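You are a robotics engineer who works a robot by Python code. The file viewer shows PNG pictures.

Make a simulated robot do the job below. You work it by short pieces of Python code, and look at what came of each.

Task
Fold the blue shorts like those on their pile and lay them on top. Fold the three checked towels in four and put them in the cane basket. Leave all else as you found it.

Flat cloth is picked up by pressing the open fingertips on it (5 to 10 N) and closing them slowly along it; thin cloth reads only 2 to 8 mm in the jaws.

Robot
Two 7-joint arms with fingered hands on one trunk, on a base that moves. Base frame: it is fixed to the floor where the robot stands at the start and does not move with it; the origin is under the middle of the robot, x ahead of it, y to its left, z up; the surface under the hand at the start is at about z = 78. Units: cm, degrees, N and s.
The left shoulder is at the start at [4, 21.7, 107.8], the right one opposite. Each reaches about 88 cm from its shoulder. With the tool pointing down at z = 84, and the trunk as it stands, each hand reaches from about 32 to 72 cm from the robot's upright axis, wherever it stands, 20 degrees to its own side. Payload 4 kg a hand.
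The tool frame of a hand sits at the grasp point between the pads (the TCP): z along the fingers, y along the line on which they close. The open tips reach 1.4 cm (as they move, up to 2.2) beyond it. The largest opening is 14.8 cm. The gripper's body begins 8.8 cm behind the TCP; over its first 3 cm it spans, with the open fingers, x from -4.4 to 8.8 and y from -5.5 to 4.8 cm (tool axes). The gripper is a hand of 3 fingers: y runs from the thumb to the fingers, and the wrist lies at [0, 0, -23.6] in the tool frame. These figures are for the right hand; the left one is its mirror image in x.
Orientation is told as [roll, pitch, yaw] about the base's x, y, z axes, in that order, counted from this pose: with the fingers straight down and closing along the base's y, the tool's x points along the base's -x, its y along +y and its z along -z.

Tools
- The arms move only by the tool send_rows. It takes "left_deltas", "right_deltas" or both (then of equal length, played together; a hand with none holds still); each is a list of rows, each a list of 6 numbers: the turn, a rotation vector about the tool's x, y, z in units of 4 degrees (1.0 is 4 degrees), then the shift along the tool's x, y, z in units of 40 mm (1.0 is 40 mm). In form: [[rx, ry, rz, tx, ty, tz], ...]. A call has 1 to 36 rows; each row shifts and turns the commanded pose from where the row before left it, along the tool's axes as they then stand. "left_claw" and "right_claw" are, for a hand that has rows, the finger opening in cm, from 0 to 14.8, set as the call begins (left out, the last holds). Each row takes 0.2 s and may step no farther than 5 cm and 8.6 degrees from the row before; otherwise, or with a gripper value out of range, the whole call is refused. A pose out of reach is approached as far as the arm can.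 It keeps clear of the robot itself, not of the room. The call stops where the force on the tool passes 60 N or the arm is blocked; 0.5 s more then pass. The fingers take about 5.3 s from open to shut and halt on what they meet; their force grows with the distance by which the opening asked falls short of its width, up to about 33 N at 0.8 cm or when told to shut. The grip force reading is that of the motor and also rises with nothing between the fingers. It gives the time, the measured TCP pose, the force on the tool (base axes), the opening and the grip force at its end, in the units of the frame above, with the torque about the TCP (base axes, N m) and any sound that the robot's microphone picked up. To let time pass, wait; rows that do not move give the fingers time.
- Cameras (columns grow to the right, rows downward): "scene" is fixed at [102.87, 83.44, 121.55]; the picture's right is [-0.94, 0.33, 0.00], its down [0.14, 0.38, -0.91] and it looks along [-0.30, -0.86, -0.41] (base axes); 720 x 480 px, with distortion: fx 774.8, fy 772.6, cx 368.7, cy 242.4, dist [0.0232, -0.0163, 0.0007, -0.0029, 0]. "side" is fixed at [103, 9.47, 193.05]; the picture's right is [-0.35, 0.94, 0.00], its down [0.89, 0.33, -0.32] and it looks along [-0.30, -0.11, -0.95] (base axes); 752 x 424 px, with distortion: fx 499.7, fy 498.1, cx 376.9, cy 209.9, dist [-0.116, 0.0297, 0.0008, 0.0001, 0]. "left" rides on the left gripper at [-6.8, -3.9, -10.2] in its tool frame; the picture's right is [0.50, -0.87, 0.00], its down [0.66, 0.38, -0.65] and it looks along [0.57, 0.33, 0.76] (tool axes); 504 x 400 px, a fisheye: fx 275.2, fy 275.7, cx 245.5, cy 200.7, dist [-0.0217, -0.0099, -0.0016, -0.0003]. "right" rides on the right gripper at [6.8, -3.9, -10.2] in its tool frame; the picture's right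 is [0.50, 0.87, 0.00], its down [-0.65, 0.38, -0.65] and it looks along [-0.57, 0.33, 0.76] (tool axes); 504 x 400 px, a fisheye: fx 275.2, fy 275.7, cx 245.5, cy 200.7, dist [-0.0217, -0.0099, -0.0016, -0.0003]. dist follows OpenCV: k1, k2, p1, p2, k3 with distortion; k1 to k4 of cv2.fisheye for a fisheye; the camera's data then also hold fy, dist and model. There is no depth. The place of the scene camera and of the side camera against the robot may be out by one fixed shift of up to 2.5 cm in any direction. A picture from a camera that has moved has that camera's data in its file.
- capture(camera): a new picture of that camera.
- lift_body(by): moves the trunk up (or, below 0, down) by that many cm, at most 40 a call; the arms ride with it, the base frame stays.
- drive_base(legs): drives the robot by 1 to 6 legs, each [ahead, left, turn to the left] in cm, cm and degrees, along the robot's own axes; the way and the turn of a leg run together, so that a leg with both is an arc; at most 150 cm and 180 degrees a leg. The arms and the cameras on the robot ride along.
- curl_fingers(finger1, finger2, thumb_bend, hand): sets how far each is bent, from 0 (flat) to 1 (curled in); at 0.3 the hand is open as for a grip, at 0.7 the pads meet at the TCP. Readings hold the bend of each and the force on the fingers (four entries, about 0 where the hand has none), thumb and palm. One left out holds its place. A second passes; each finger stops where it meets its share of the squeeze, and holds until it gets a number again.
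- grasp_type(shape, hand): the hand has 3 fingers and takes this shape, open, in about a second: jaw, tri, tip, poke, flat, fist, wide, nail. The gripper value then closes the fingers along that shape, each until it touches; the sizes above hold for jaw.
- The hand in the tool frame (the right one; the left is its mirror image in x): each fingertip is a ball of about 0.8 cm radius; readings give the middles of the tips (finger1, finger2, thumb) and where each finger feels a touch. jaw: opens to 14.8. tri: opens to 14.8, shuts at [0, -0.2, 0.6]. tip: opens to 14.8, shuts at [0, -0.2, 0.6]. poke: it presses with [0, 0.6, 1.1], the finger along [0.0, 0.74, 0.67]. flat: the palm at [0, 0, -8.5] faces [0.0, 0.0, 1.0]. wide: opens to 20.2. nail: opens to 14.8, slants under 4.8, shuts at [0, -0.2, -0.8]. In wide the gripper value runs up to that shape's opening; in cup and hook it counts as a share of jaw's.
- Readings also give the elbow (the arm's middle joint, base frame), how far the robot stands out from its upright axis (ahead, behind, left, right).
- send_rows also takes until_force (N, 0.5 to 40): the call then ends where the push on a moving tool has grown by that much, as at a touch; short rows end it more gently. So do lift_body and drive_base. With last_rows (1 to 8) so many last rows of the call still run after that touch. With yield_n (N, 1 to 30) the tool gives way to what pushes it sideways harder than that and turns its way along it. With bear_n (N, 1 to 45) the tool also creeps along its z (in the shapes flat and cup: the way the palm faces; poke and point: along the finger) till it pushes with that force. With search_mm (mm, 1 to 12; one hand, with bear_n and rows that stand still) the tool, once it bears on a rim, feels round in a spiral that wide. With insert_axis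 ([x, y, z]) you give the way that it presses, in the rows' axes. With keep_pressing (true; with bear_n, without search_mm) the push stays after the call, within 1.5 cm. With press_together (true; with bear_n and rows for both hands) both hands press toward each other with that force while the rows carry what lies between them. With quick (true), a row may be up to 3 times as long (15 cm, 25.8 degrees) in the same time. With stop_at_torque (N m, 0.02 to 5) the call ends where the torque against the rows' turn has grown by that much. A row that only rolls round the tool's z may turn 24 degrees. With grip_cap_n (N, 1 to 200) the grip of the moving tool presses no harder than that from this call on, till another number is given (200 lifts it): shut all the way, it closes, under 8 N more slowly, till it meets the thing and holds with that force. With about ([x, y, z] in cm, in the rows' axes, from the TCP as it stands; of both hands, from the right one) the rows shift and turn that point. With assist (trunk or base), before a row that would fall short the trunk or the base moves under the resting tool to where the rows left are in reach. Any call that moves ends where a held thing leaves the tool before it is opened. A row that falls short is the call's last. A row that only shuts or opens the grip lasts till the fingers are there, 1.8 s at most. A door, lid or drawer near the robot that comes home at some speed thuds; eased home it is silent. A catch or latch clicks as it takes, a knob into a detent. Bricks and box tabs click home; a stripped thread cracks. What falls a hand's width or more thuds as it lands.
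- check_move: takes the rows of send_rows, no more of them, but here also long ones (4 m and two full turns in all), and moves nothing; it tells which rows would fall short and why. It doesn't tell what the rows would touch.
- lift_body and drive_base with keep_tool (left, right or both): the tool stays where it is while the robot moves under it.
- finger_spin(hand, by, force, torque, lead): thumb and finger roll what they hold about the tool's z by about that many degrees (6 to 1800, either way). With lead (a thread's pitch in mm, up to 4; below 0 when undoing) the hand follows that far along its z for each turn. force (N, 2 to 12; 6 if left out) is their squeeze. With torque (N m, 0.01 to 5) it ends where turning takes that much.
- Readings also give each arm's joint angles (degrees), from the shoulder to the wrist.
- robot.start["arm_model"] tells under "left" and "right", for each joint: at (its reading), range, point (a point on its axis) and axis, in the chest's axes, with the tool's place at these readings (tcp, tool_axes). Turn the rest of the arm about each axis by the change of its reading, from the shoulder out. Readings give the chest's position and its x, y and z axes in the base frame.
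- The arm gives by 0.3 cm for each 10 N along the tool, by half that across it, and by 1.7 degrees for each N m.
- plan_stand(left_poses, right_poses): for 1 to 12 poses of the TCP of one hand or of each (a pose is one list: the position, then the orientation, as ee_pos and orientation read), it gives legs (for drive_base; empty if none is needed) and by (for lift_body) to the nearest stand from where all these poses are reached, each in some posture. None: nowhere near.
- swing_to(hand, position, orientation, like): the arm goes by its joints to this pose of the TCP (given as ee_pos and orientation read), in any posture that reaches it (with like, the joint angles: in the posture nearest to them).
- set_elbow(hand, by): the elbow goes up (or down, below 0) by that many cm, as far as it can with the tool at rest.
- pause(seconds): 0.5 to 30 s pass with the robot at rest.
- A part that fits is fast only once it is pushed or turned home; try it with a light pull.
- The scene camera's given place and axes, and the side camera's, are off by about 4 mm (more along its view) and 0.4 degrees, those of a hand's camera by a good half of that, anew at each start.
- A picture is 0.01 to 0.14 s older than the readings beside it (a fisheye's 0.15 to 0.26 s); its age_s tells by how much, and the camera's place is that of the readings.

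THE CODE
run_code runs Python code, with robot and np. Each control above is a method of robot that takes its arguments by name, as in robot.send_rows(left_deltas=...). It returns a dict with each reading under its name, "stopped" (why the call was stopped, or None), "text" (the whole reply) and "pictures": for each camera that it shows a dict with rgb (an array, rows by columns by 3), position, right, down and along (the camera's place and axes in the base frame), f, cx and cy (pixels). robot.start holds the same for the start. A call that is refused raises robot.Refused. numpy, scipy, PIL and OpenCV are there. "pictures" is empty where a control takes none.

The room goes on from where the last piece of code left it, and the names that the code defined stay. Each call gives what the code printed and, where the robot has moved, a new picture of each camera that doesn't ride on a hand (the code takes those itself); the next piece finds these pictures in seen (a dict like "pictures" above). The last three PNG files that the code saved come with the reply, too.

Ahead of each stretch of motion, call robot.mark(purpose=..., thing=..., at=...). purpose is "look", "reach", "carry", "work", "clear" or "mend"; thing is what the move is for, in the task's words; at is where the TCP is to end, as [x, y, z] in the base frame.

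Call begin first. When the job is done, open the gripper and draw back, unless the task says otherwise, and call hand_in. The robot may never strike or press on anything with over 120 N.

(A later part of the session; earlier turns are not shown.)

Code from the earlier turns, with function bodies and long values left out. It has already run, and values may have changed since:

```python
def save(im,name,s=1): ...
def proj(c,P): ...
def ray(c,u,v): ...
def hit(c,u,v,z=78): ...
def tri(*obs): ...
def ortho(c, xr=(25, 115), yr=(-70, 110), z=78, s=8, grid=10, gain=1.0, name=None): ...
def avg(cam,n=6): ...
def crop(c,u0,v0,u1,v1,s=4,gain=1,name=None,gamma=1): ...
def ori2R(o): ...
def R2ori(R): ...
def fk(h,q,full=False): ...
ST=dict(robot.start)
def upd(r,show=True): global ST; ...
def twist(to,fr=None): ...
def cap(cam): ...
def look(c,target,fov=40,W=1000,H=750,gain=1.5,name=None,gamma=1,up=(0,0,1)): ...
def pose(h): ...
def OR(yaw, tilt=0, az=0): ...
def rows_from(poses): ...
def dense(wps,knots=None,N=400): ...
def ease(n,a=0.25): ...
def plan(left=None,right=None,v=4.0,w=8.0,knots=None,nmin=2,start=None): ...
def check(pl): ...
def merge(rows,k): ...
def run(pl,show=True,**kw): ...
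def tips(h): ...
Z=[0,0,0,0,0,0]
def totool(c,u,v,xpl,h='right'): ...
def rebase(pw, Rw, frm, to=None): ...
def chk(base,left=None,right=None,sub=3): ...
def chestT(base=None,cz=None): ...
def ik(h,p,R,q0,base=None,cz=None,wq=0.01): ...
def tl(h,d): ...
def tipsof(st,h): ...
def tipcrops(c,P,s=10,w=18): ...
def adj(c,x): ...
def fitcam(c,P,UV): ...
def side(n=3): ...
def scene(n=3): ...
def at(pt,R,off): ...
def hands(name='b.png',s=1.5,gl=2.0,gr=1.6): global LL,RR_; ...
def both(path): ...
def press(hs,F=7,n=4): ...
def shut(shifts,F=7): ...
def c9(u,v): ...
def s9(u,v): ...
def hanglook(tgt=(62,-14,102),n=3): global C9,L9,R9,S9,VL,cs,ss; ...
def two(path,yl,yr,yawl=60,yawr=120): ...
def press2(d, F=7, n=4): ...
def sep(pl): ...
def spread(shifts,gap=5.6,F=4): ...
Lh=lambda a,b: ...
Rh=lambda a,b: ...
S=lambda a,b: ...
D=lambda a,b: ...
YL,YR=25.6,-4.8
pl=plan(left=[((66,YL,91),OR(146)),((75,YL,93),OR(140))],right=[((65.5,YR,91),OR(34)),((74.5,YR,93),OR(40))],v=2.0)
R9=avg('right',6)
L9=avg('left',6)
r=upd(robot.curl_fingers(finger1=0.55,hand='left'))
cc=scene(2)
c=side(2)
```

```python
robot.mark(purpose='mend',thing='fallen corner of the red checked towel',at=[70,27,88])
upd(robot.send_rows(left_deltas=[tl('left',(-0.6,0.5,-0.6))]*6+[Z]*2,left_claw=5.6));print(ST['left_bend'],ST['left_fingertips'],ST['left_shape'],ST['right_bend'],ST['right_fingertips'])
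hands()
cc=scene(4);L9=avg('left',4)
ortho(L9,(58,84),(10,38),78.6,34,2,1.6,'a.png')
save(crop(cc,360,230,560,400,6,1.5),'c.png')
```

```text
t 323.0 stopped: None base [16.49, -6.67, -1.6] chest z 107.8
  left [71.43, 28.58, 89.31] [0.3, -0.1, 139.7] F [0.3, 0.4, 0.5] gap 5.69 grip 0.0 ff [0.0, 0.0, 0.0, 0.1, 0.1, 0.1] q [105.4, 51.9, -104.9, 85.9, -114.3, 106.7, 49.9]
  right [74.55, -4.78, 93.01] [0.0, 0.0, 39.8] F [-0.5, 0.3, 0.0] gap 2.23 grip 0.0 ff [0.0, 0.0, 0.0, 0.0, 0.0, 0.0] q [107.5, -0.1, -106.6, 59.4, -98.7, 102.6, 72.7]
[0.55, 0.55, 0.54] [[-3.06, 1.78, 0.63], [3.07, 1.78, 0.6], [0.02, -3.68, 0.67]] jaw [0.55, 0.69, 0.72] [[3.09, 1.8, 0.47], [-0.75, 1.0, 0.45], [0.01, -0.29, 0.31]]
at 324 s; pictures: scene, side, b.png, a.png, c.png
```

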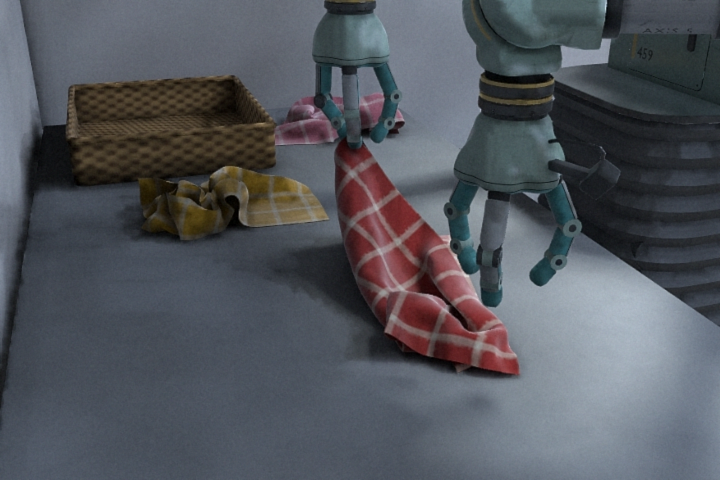

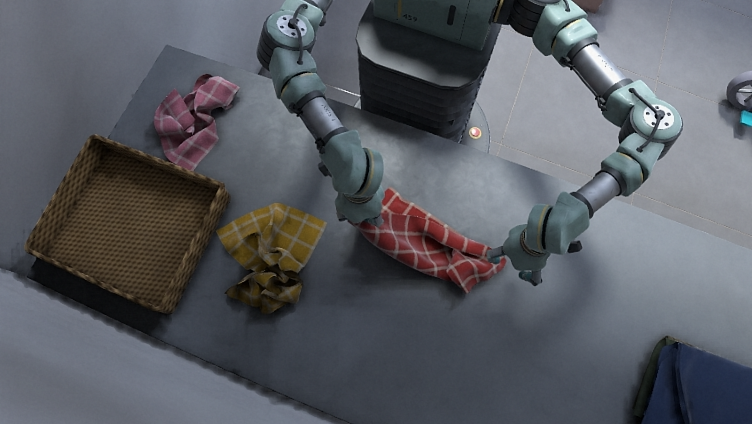

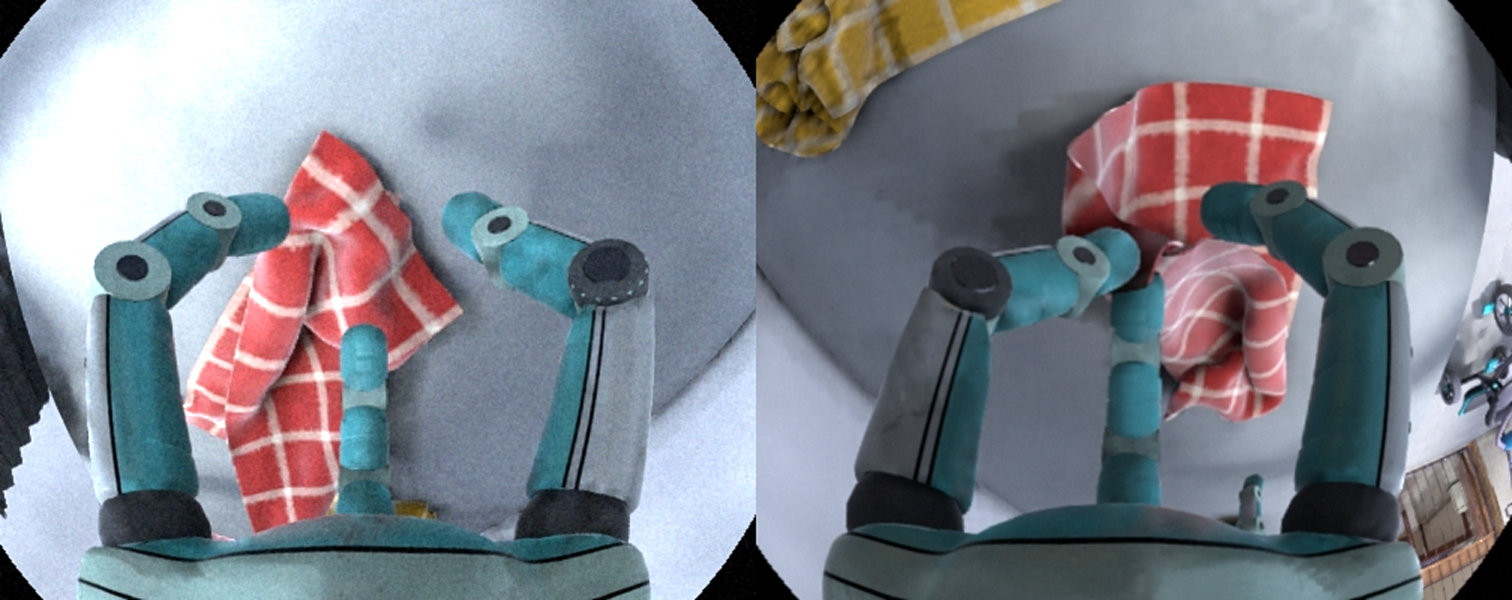

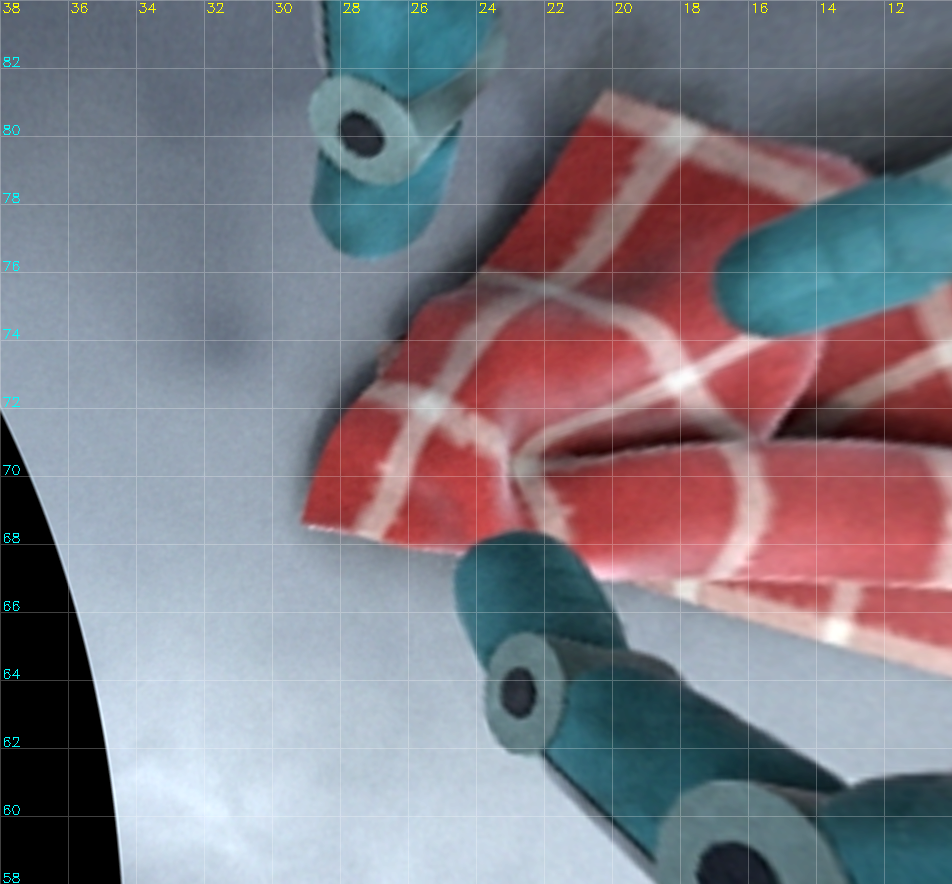

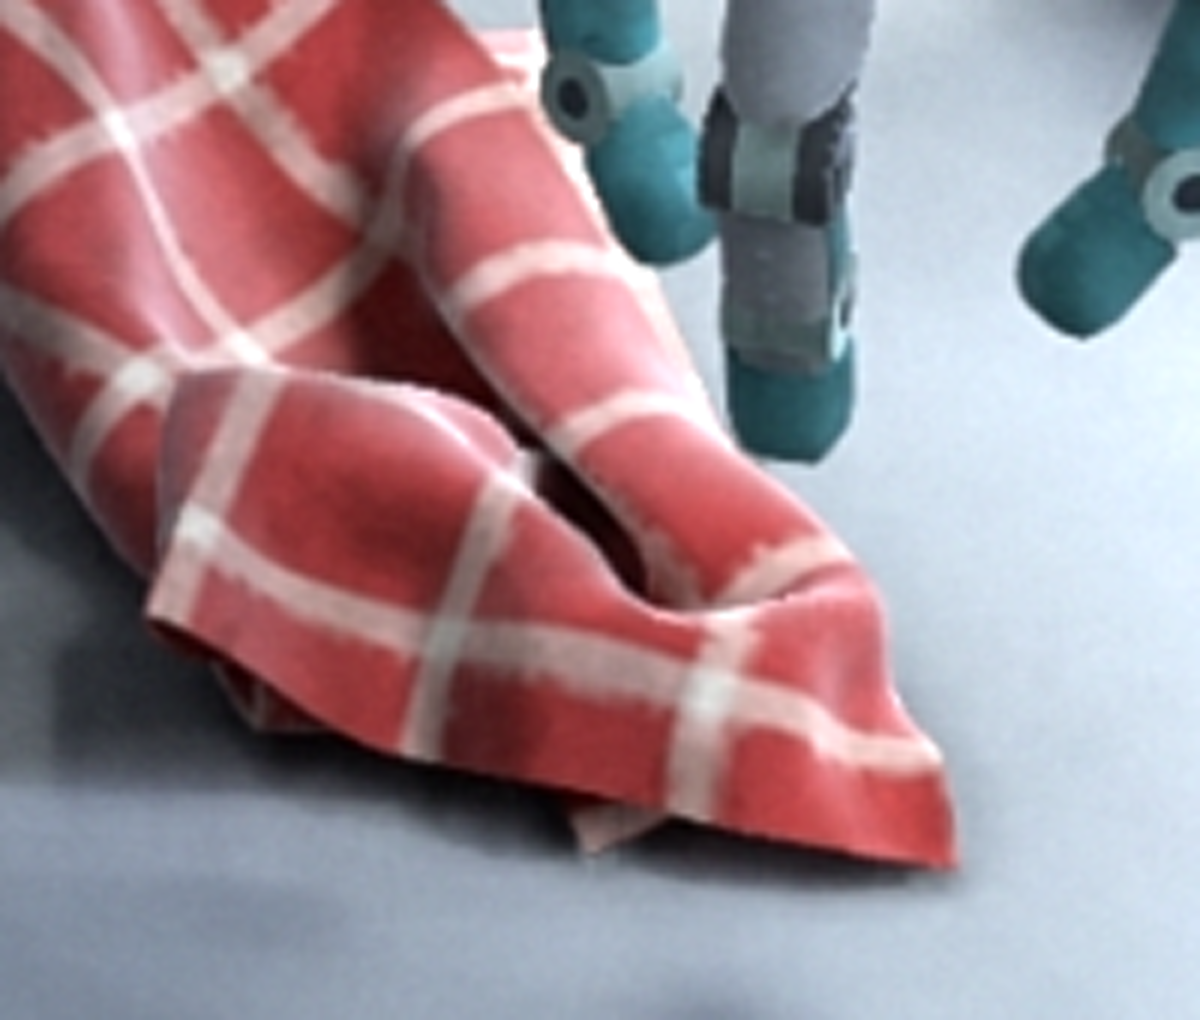

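```python
S=lambda a,b:(cc,360+(a+.5)/6-.5,230+(b+.5)/6-.5)
Lh=lambda a,b:(L9,(a+.5)/1.5-.5,(b+.5)/1.5-.5)
print('C4',tri(S(957,868),Lh(324,130)))
print('fold end',tri(S(147,613),Lh(463,311)))
print('C3',hit(*S(590,855),78.2))
print('stripe x',tri(S(708,697),Lh(366,208)))
print('stripe edge',tri(S(935,750),Lh(309,160)))
print('stripe edge2',tri(S(848,555),Lh(283,232)))
print('low',hit(*S(265,733),78.2))
```

```text
C4 (array([68.69, 28.92, 77.81]), [0.09084356331029288, 0.09084356331030904])
fold end (array([80.02, 21.9 , 80.78]), [0.12340765416635814, 0.12340765416637157])
C3 [74.43 27.06 78.2 ]
stripe x (array([72.02, 26.29, 80.18]), [0.04906976008444446, 0.049069760084435504])
stripe edge (array([68.43, 27.51, 79.14]), [0.07954088480727389, 0.07954088480728147])
stripe edge2 (array([68.17, 23.77, 80.72]), [0.026634901343954107, 0.02663490134394487])
low [77.98 21.95 78.2 ]
at 324 s; pictures: none, as the robot has not moved
```

```python
Rl=OR(150,18,60);off=np.array(ST['left_fingertips'][2])
pl=plan(left=[at((69.6,28.0,83.5),OR(148,14,60),off),at((69.45,27.7,80.6),Rl,off)],v=2.5)
r=check(pl)
if 'every row' in r['text']:
    run(pl)
    upd(robot.send_rows(left_deltas=[tl('left',(0,0,-0.45))]*3+[Z]*3,bear_n=5,keep_pressing=True))
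    print(tips('left'))
    if ST['left_wrist_force'][2]>2.5:
        p,R=pose('left')
        pl=plan(left=[(p+np.array([-6.2,0.5,-0.05]),R)],right=[((68,-4.6,90),OR(36)),((62,-4.4,86),OR(32))],v=2.2)
        run(pl)
    hands();print(tips('left'))
    cc=scene(2);c=side(2)
    ortho(c,(48,85),(-20,40),78.3,18,5,1.3,'a.png')
    save(crop(cc,330,130,720,420,3,1.4),'c.png')
```

```text
5 rows: every row is in reach
left fingertips at the last pose, as now bent (base frame): [[64.2, 24.8, 82.3], [69.6, 21.7, 82.3], [69.5, 27.7, 80.7]]
t 325.9 stopped: None base [16.49, -6.67, -1.6] chest z 107.81
  left [67.8, 24.84, 82.37] [17.9, -0.1, 150.1] F [0.4, 0.9, 1.3] gap 5.69 grip 0.1 ff [0.0, 0.1, 0.0, 0.1, 0.0, 0.1] q [92.8, 54.5, -99.7, 84.6, -100.3, 99.4, 58.5]
  right [74.56, -4.8, 93.01] [0.0, -0.1, 39.8] F [-0.5, 0.2, -0.2] gap 2.25 grip 0.0 ff [0.0, 0.0, 0.1, 0.0, 0.0, 0.0] q [107.5, 0.0, -106.6, 59.5, -98.7, 102.6, 72.8]
t 327.4 stopped: None base [16.49, -6.67, -1.6] chest z 107.81
  left [67.85, 24.95, 81.24] [17.9, -0.1, 150.1] F [0.2, 0.8, 0.7] gap 5.69 grip 0.1 ff [0.0, 0.0, 0.0, 0.1, 0.0, 0.1] q [91.5, 54.4, -99.6, 84.1, -100.4, 98.1, 58.4]
  right [74.58, -4.75, 92.99] [0.0, -0.1, 39.8] F [-0.5, 0.3, -0.2] gap 2.25 grip 0.0 ff [0.1, 0.1, 0.1, 0.0, 0.1, 0.0] q [107.4, -0.1, -106.6, 59.3, -98.7, 102.6, 72.7]
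[[64.26 24.84 81.19]
 [69.58 21.79 81.21]
 [69.51 27.8  79.47]]
[[64.26 24.84 81.19]
 [69.58 21.79 81.21]
 [69.51 27.8  79.47]]
at 327 s; pictures: scene, side, b.png, a.png, c.png
```

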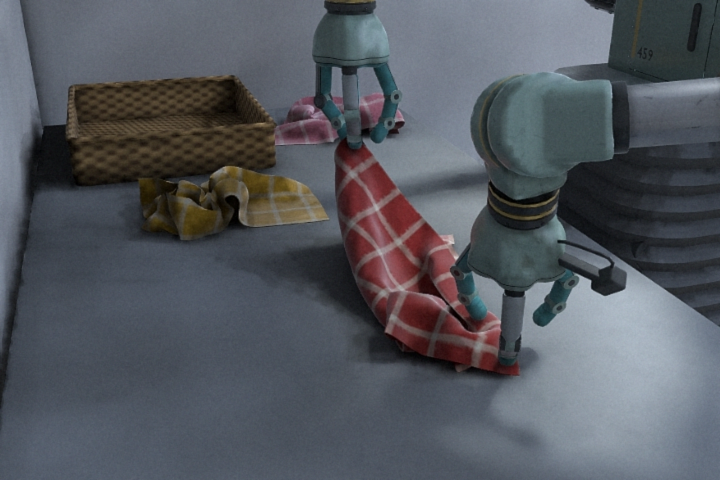

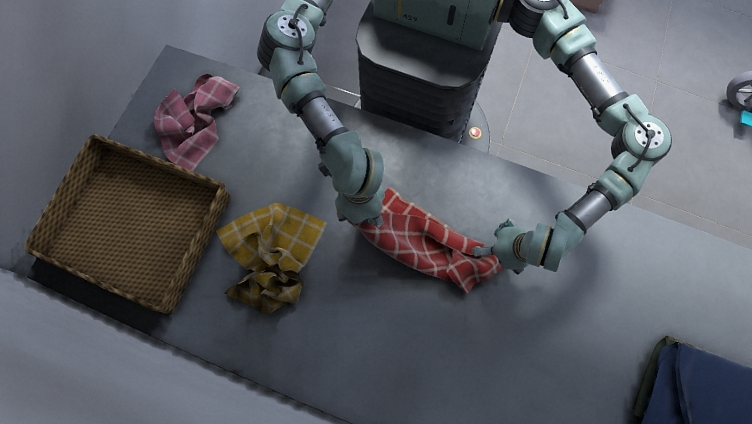

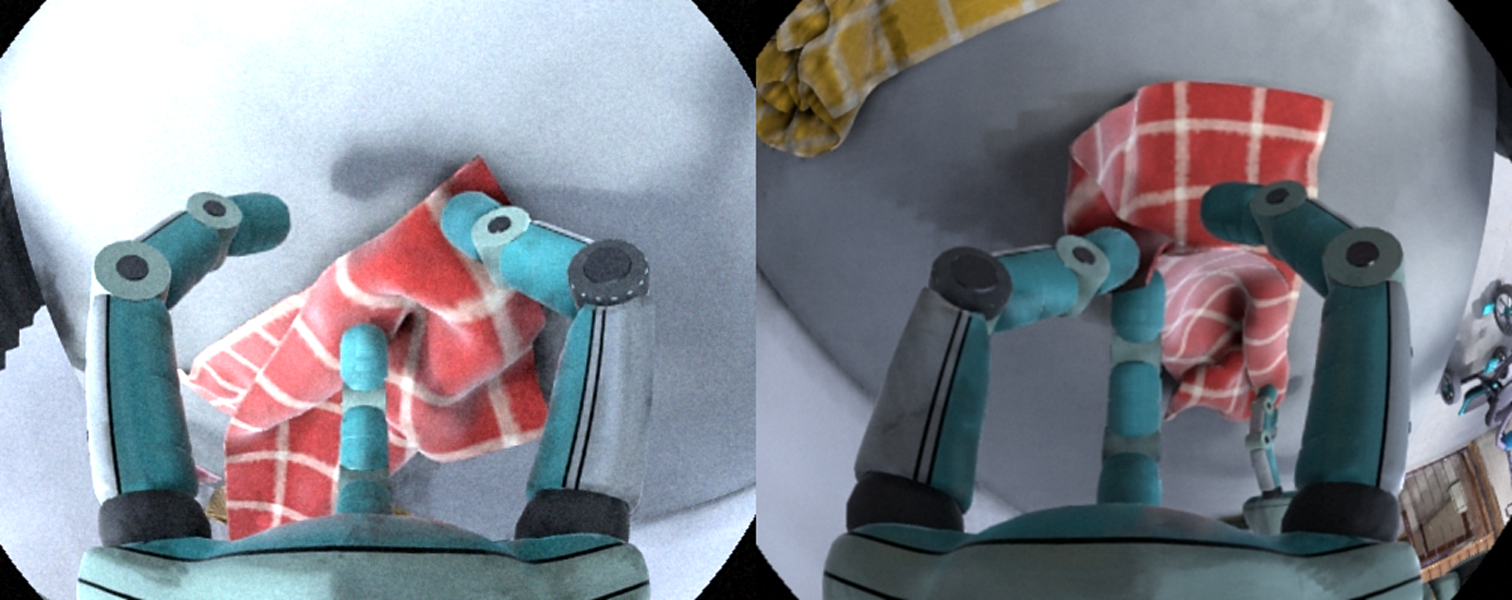

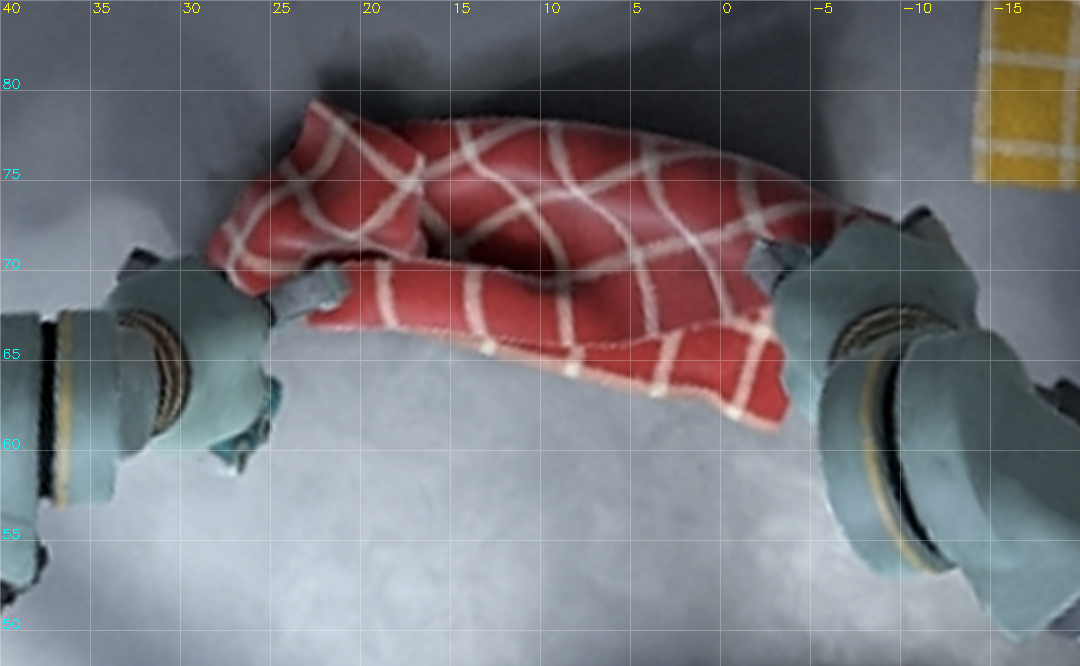

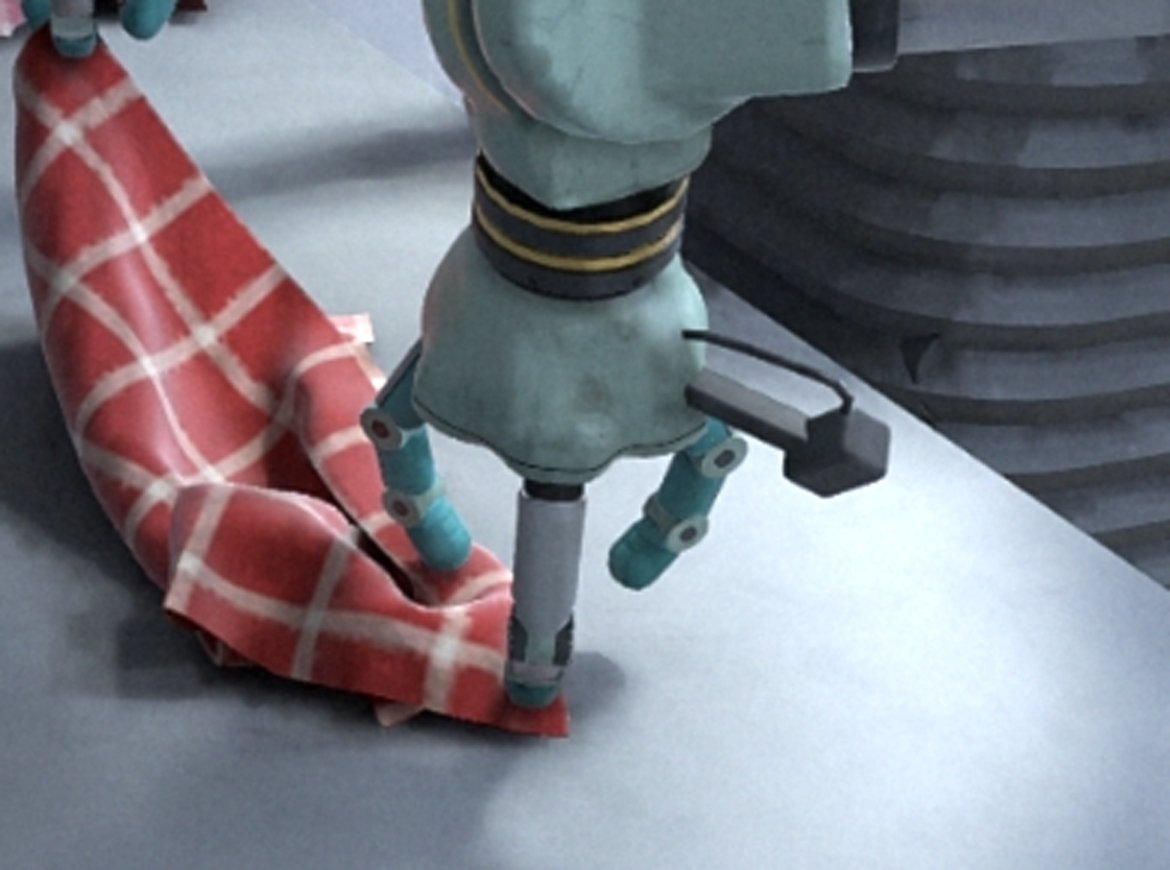

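```python
upd(robot.send_rows(left_deltas=[tl('left',(0,0,-0.25))]*2+[Z]*3,bear_n=6,keep_pressing=True))
print(tips('left'))
if ST['left_wrist_force'][2]>2.5:
    p,R=pose('left')
    pl=plan(left=[(p+np.array([-6.2,0.5,-0.05]),R)],right=[((68,-4.6,90),OR(36)),((62,-4.4,86),OR(32))],v=2.2)
    run(pl)
hands();print(tips('left'))
cc=scene(2);c=side(2)
ortho(c,(48,85),(-20,40),78.3,18,5,1.3,'a.png')
save(crop(cc,330,130,720,420,3,1.4),'c.png')
```

```text
t 328.9 stopped: None base [16.49, -6.67, -1.6] chest z 107.81
  left [67.82, 24.9, 80.62] [17.7, 0.0, 150.1] F [0.4, 1.4, 4.2] gap 5.47 grip 0.1 ff [0.0, 0.0, 0.0, 0.0, 0.0, 0.0] q [90.7, 54.4, -99.5, 84.2, -100.5, 97.2, 58.9]
  right [74.56, -4.76, 93.01] [0.0, -0.1, 39.8] F [-0.6, 0.2, -0.2] gap 2.25 grip 0.2 ff [0.0, 0.0, 0.0, 0.1, 0.0, 0.0] q [107.4, -0.2, -106.6, 59.2, -98.7, 102.6, 72.7]
[[64.23 24.79 80.56]
 [69.55 21.74 80.59]
 [69.36 27.72 79.01]]
t 331.0 stopped: None base [16.49, -6.67, -1.6] chest z 107.81
  left [61.71, 25.38, 80.61] [17.5, 0.2, 150.1] F [2.0, 0.4, 7.0] gap 5.54 grip 0.0 ff [0.1, 0.1, 0.0, 0.0, 0.1, 0.1] q [90.1, 63.3, -98.5, 100.0, -102.6, 95.0, 66.7]
  right [61.98, -4.46, 86.08] [0.1, 0.3, 31.9] F [0.0, 0.2, -0.1] gap 2.27 grip 0.0 ff [0.0, 0.0, 0.1, 0.1, 0.1, 0.0] q [102.7, 8.5, -103.0, 97.2, -106.3, 92.8, 115.0]
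[[58.12 25.27 80.53]
 [63.44 22.22 80.58]
 [63.33 28.16 78.89]]
at 331 s; pictures: scene, side, b.png, a.png, c.png
```

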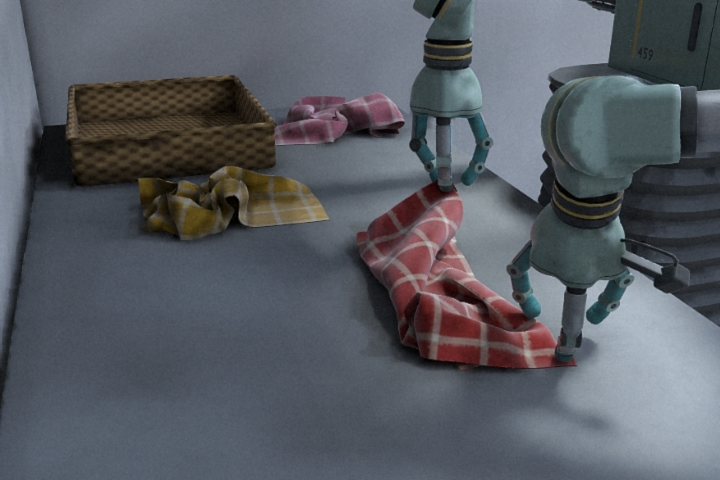

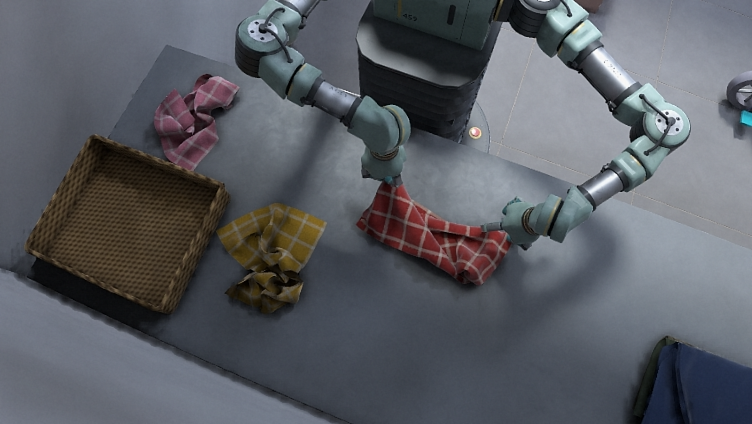

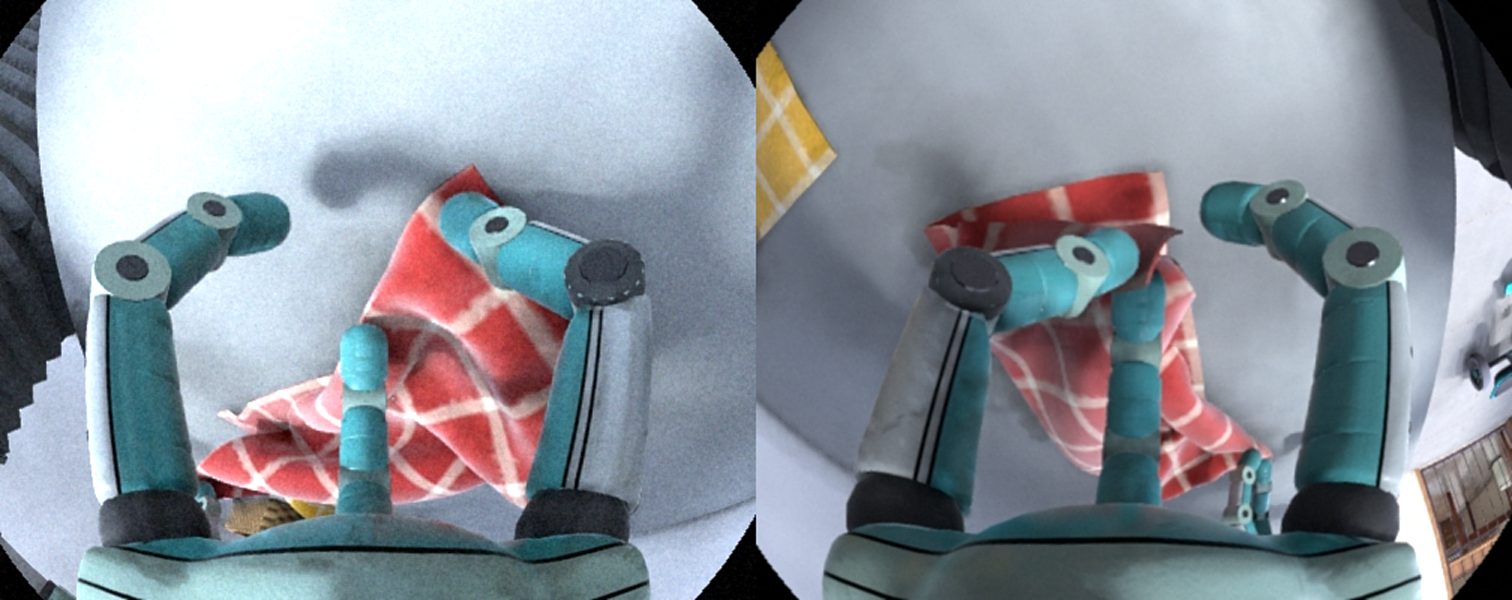

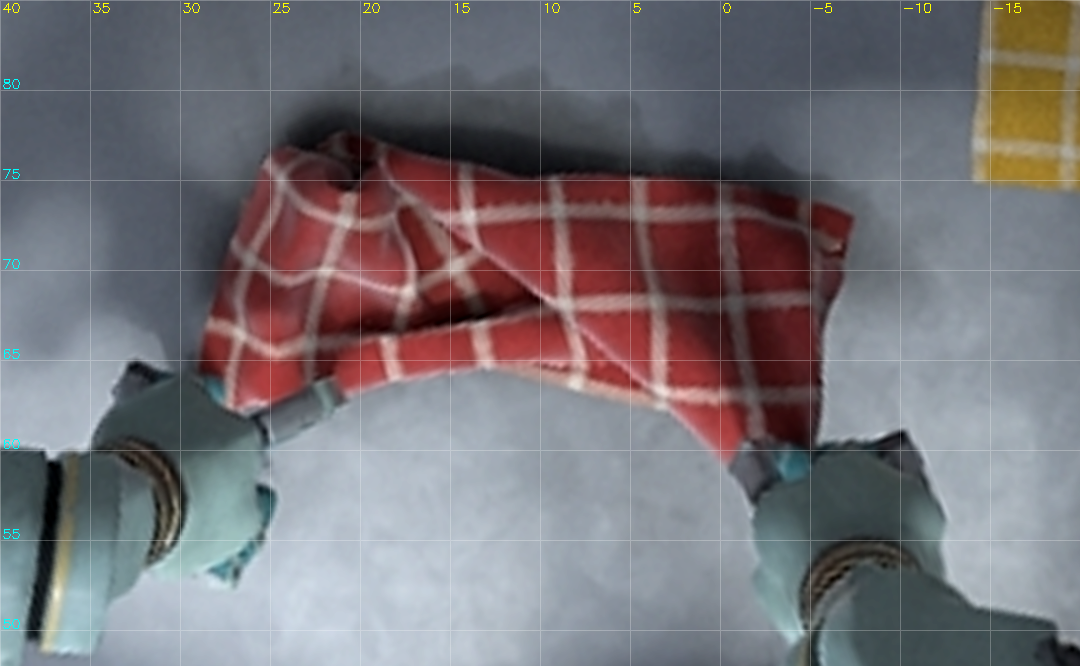

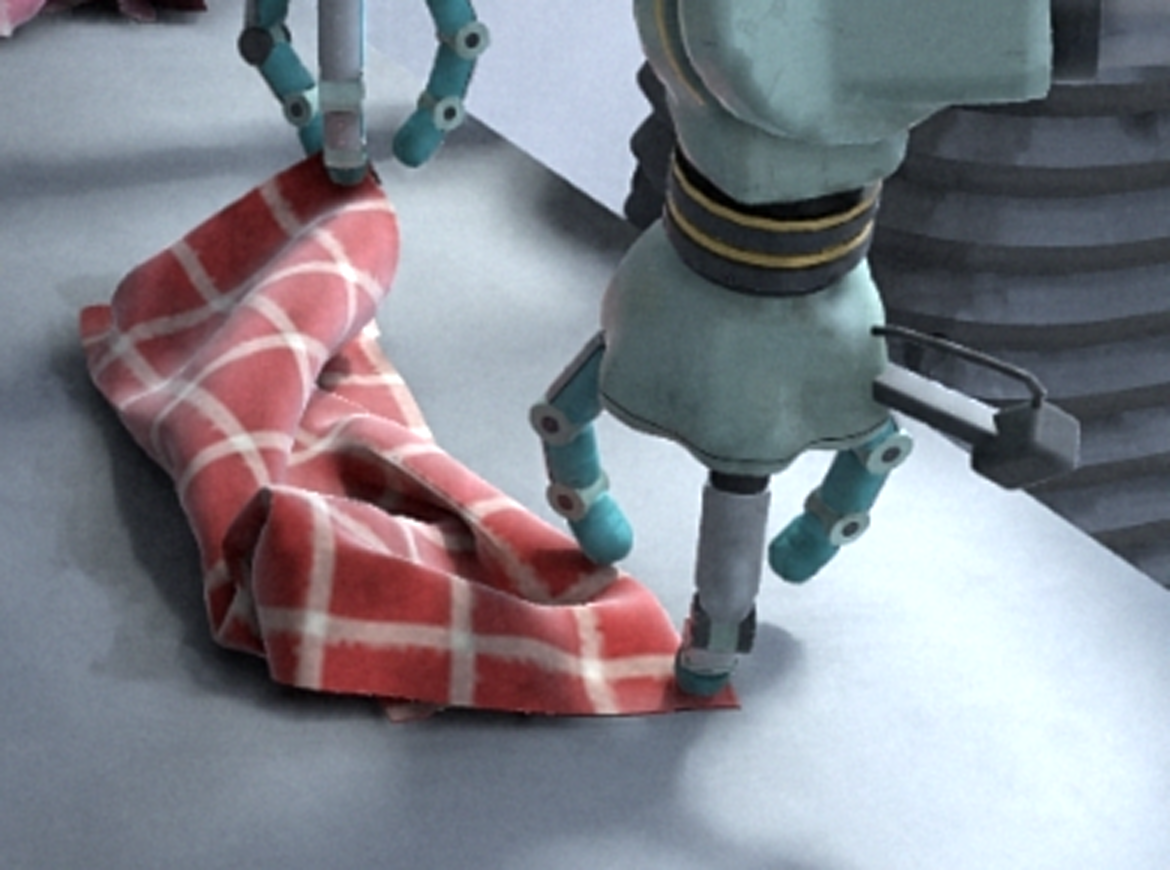

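```python
A=tips('left')[2].copy();off=np.array(ST['left_fingertips'][2])
pl=plan(left=[at(A+np.array([0,0,0.05]),OR(166,4,16),off)],w=5,nmin=4)
pl['left_deltas']+=[Z]*3
upd(robot.send_rows(bear_n=9,keep_pressing=True,**pl))
print(tips('left'))
hands()
ortho(LL,(56,76),(14,36),78.3,40,2,1.6,'a.png')
```

```text
t 333.5 stopped: None base [16.49, -6.67, -1.6] chest z 107.81
  left [62.44, 24.69, 79.61] [2.2, -3.5, 165.9] F [0.8, 1.3, 3.9] gap 5.27 grip 5.2 ff [0.0, 0.0, 0.1, 0.0, 0.0, 0.0] q [92.0, 58.4, -101.2, 107.3, -118.4, 98.6, 95.5]
  right [61.95, -4.42, 86.06] [0.1, 0.3, 32.0] F [0.1, 0.3, -0.1] gap 2.27 grip 0.1 ff [0.0, 0.1, 0.0, 0.1, 0.0, 0.1] q [102.7, 8.4, -103.0, 97.1, -106.2, 92.8, 115.0]
[[59.53 23.83 79.43]
 [64.55 22.53 79.06]
 [63.23 27.95 78.94]]
at 334 s; pictures: scene, side, b.png, a.png
```

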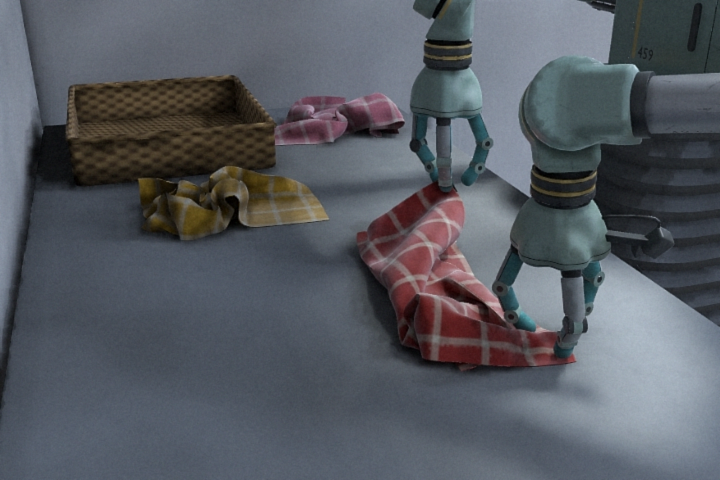

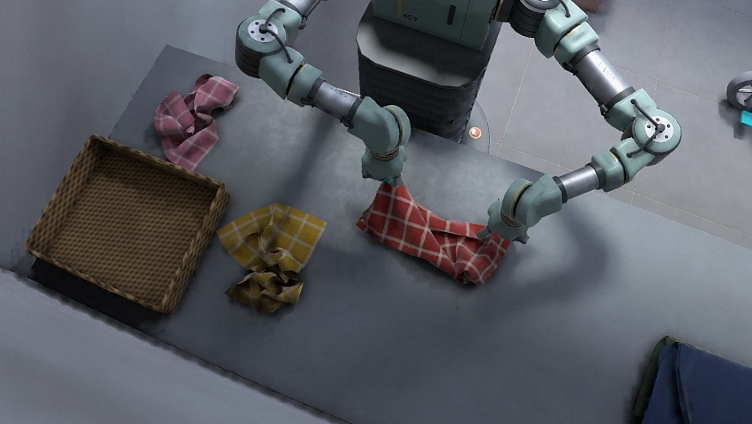

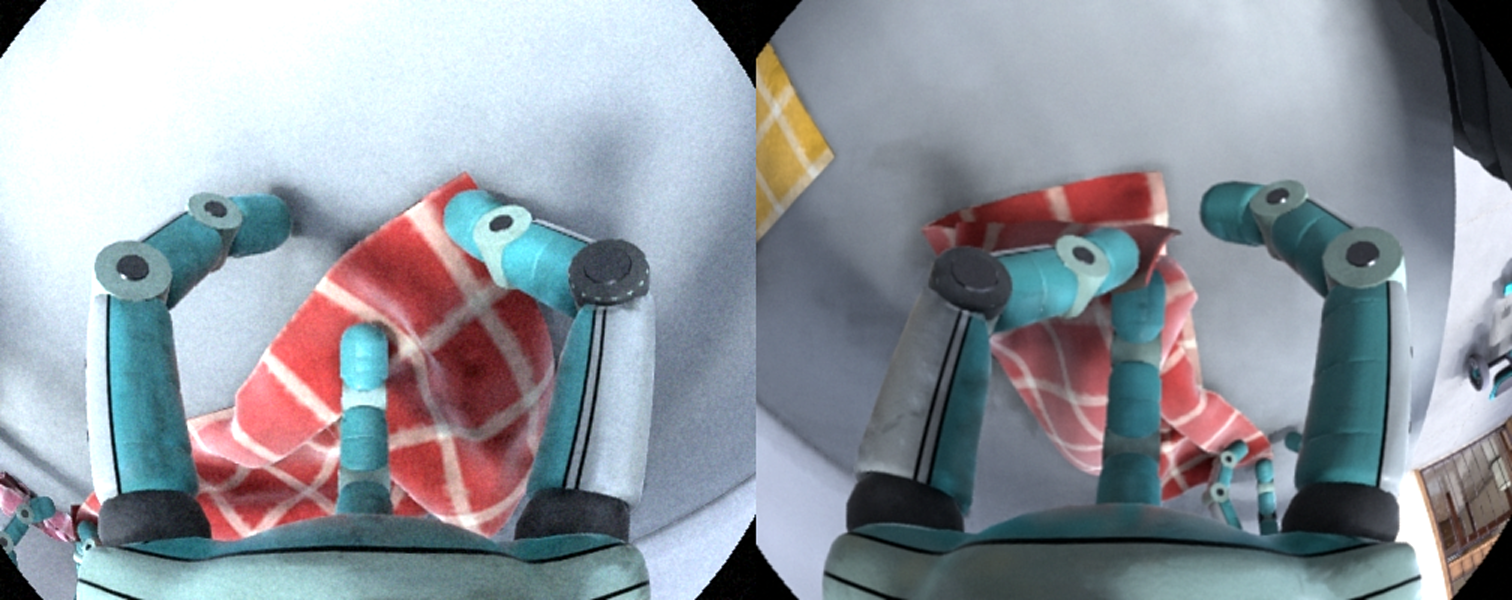

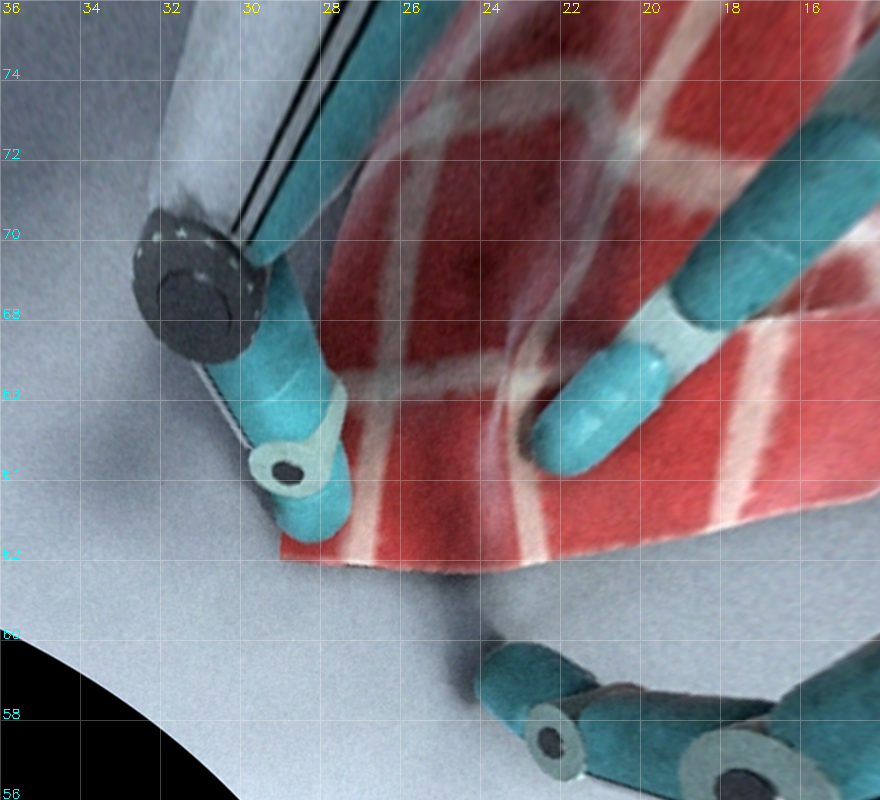

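```python
upd(robot.send_rows(left_deltas=[Z]*3,bear_n=10,keep_pressing=True))
r=upd(robot.curl_fingers(finger2=0.76,thumb_bend=0.76,hand='left'));print(ST['left_bend'],ST['left_fingertips'])
hands()
cc=scene(2);save(crop(cc,330,130,720,420,3,1.4),'c.png')
```

```text
t 334.5 stopped: None base [16.49, -6.67, -1.6] chest z 107.81
  left [62.45, 24.67, 79.51] [2.0, -3.5, 166.0] F [-1.1, 2.1, 11.0] gap 4.43 grip 1.3 ff [0.1, 0.0, 0.1, 0.0, 0.0, 0.0] q [91.8, 58.3, -101.2, 107.2, -118.6, 98.5, 95.8]
  right [61.92, -4.44, 86.08] [0.1, 0.3, 32.0] F [-0.5, 0.4, -0.1] gap 2.27 grip 0.0 ff [0.1, 0.0, 0.0, 0.0, 0.0, 0.1] q [102.7, 8.4, -103.0, 97.1, -106.2, 92.8, 114.9]
t 335.4 stopped: None base [16.49, -6.67, -1.6] chest z 107.81
  left [62.44, 24.67, 79.35] [2.4, -3.5, 165.9] F [0.5, 0.7, 5.4] gap 1.51 grip 0.0 ff [0.1, 0.0, 0.1, 0.1, 0.0, 0.0] q [91.6, 58.4, -101.1, 107.1, -118.3, 98.2, 95.5]
  right [61.94, -4.43, 86.07] [0.1, 0.3, 32.0] F [-0.5, 0.2, 0.3] gap 2.27 grip 0.1 ff [0.0, 0.0, 0.1, 0.0, 0.0, 0.0] q [102.7, 8.5, -103.0, 97.2, -106.2, 92.8, 115.0]
[0.6, 0.7, 0.69] [[-2.37, 1.28, 0.48], [0.68, 0.71, 0.31], [0.0, -0.53, 0.3]]
at 335 s; pictures: scene, side, b.png, c.png
```

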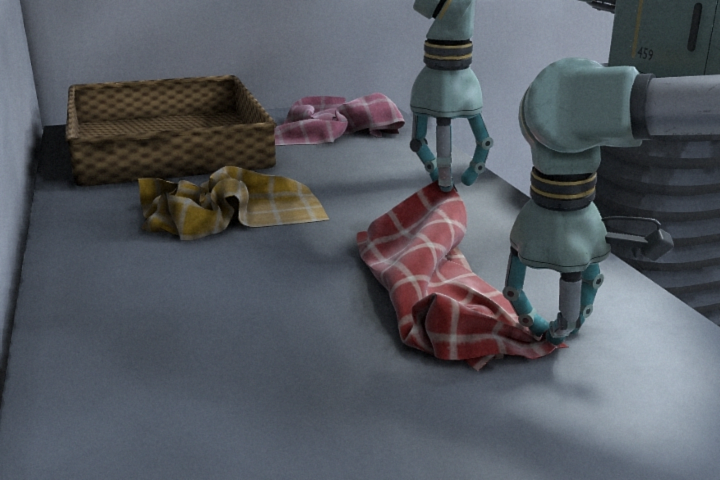

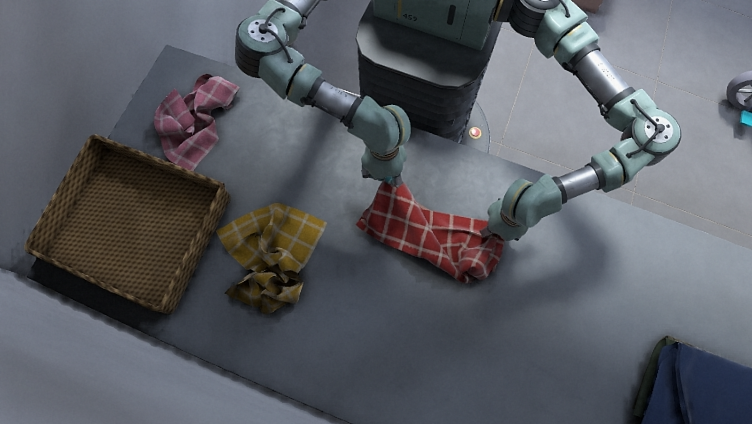

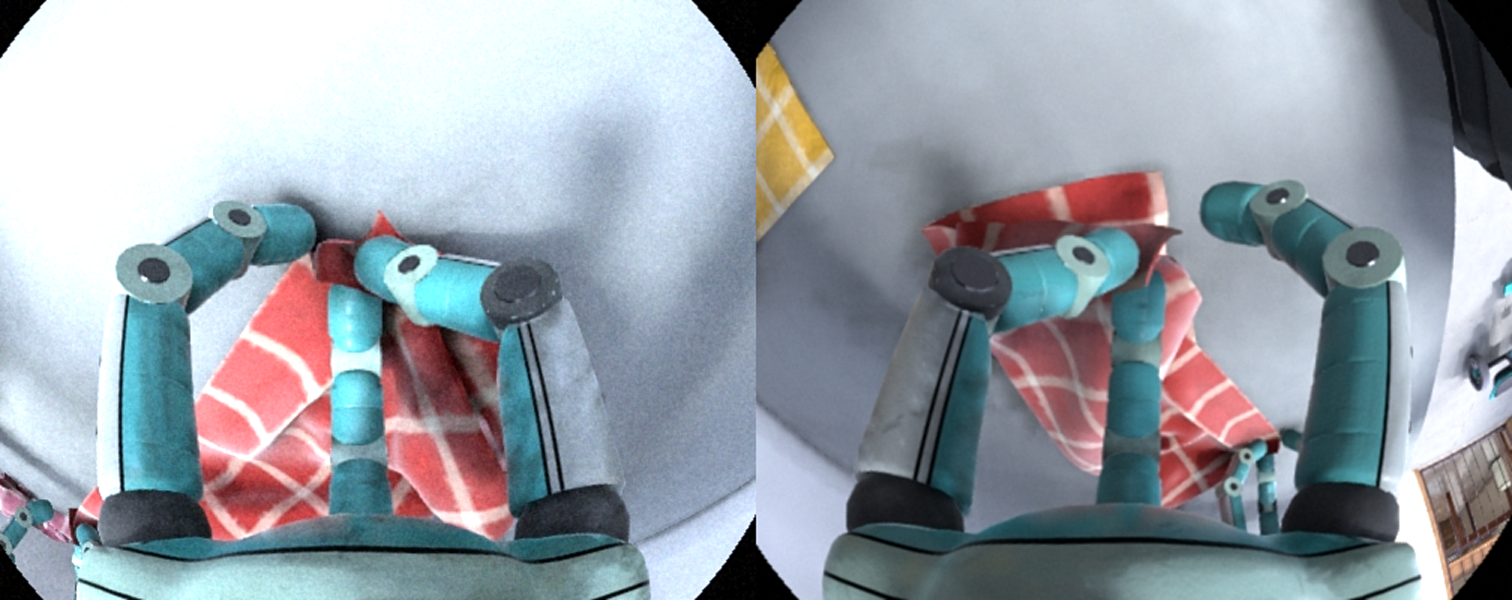

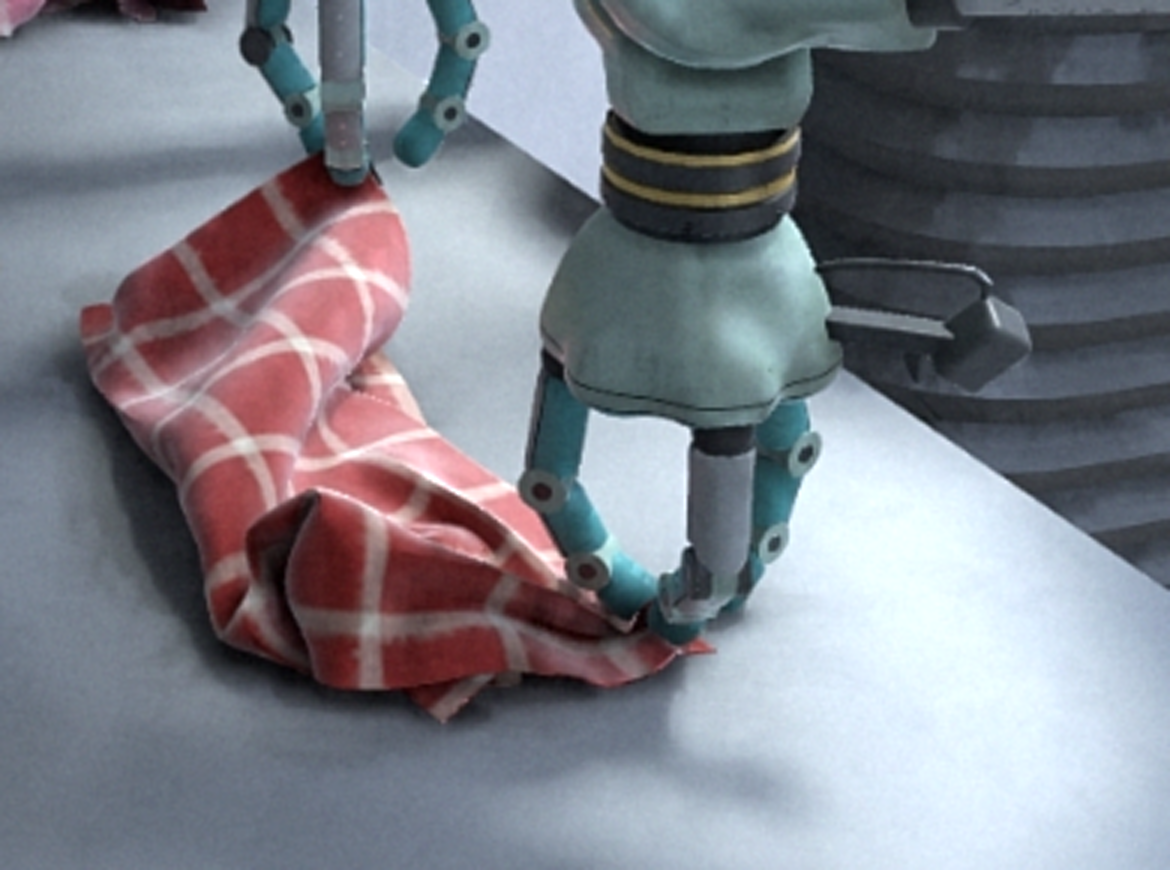

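```python
robot.mark(purpose='mend',thing='red checked towel',at=[59,25,110])
YL,YR=25.3,-6.2
pl=plan(left=[((62.8,24.8,86),OR(162)),((64,25.2,98),OR(150)),((59,YL,110.5),OR(143))],right=[((62.8,-5,89),OR(33)),((64,-5.8,99),OR(35)),((59,YR,110.5),OR(37))],knots=[0,1,3,5],v=2.6)
r=check(pl);print(sep(pl))
if 'every row' in r['text']:
    run(pl);hands()
    cc=scene(2);c=side(2)
    save(np.hstack([crop(cc,330,0,720,400,2,1.5),crop(c,320,40,600,340,2.6667,1.5)[:800]]),'c.png')
    print(ST['left_bend'],ST['right_bend'])
```

```text
17 rows: every row is in reach
left fingertips at the last pose, as now bent (base frame): [[56.4, 25.6, 109.7], [59.1, 24.2, 109.9], [59.4, 25.8, 109.9]]
right fingertips at the last pose, as now bent (base frame): [[55.4, -6.6, 109.9], [58.9, -5.0, 110.0], [59.2, -6.5, 110.1]]
[29.84 29.82 29.83 29.91 30.06 30.26 30.49 30.7  30.89 31.03 31.14 31.25 31.34 31.42 31.47 31.49 31.5 ]
t 339.4 stopped: None base [16.49, -6.67, -1.6] chest z 107.81
  left [59.0, 25.28, 110.29] [0.2, -0.4, 143.2] F [1.0, 0.1, -1.1] gap 1.49 grip 0.1 ff [0.1, 0.0, 0.0, 0.0, 0.0, 0.0] q [135.4, 54.2, -104.6, 99.7, -112.8, 138.3, 48.7]
  right [58.99, -6.16, 110.46] [0.1, 0.1, 36.9] F [-0.5, 0.4, -0.5] gap 2.27 grip 0.0 ff [0.0, 0.0, 0.1, 0.1, 0.1, 0.1] q [128.7, 10.2, -95.4, 86.9, -90.4, 115.2, 89.6]
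[0.6, 0.7, 0.69] [0.55, 0.69, 0.72]
at 341 s; pictures: scene, side, b.png, c.png
```

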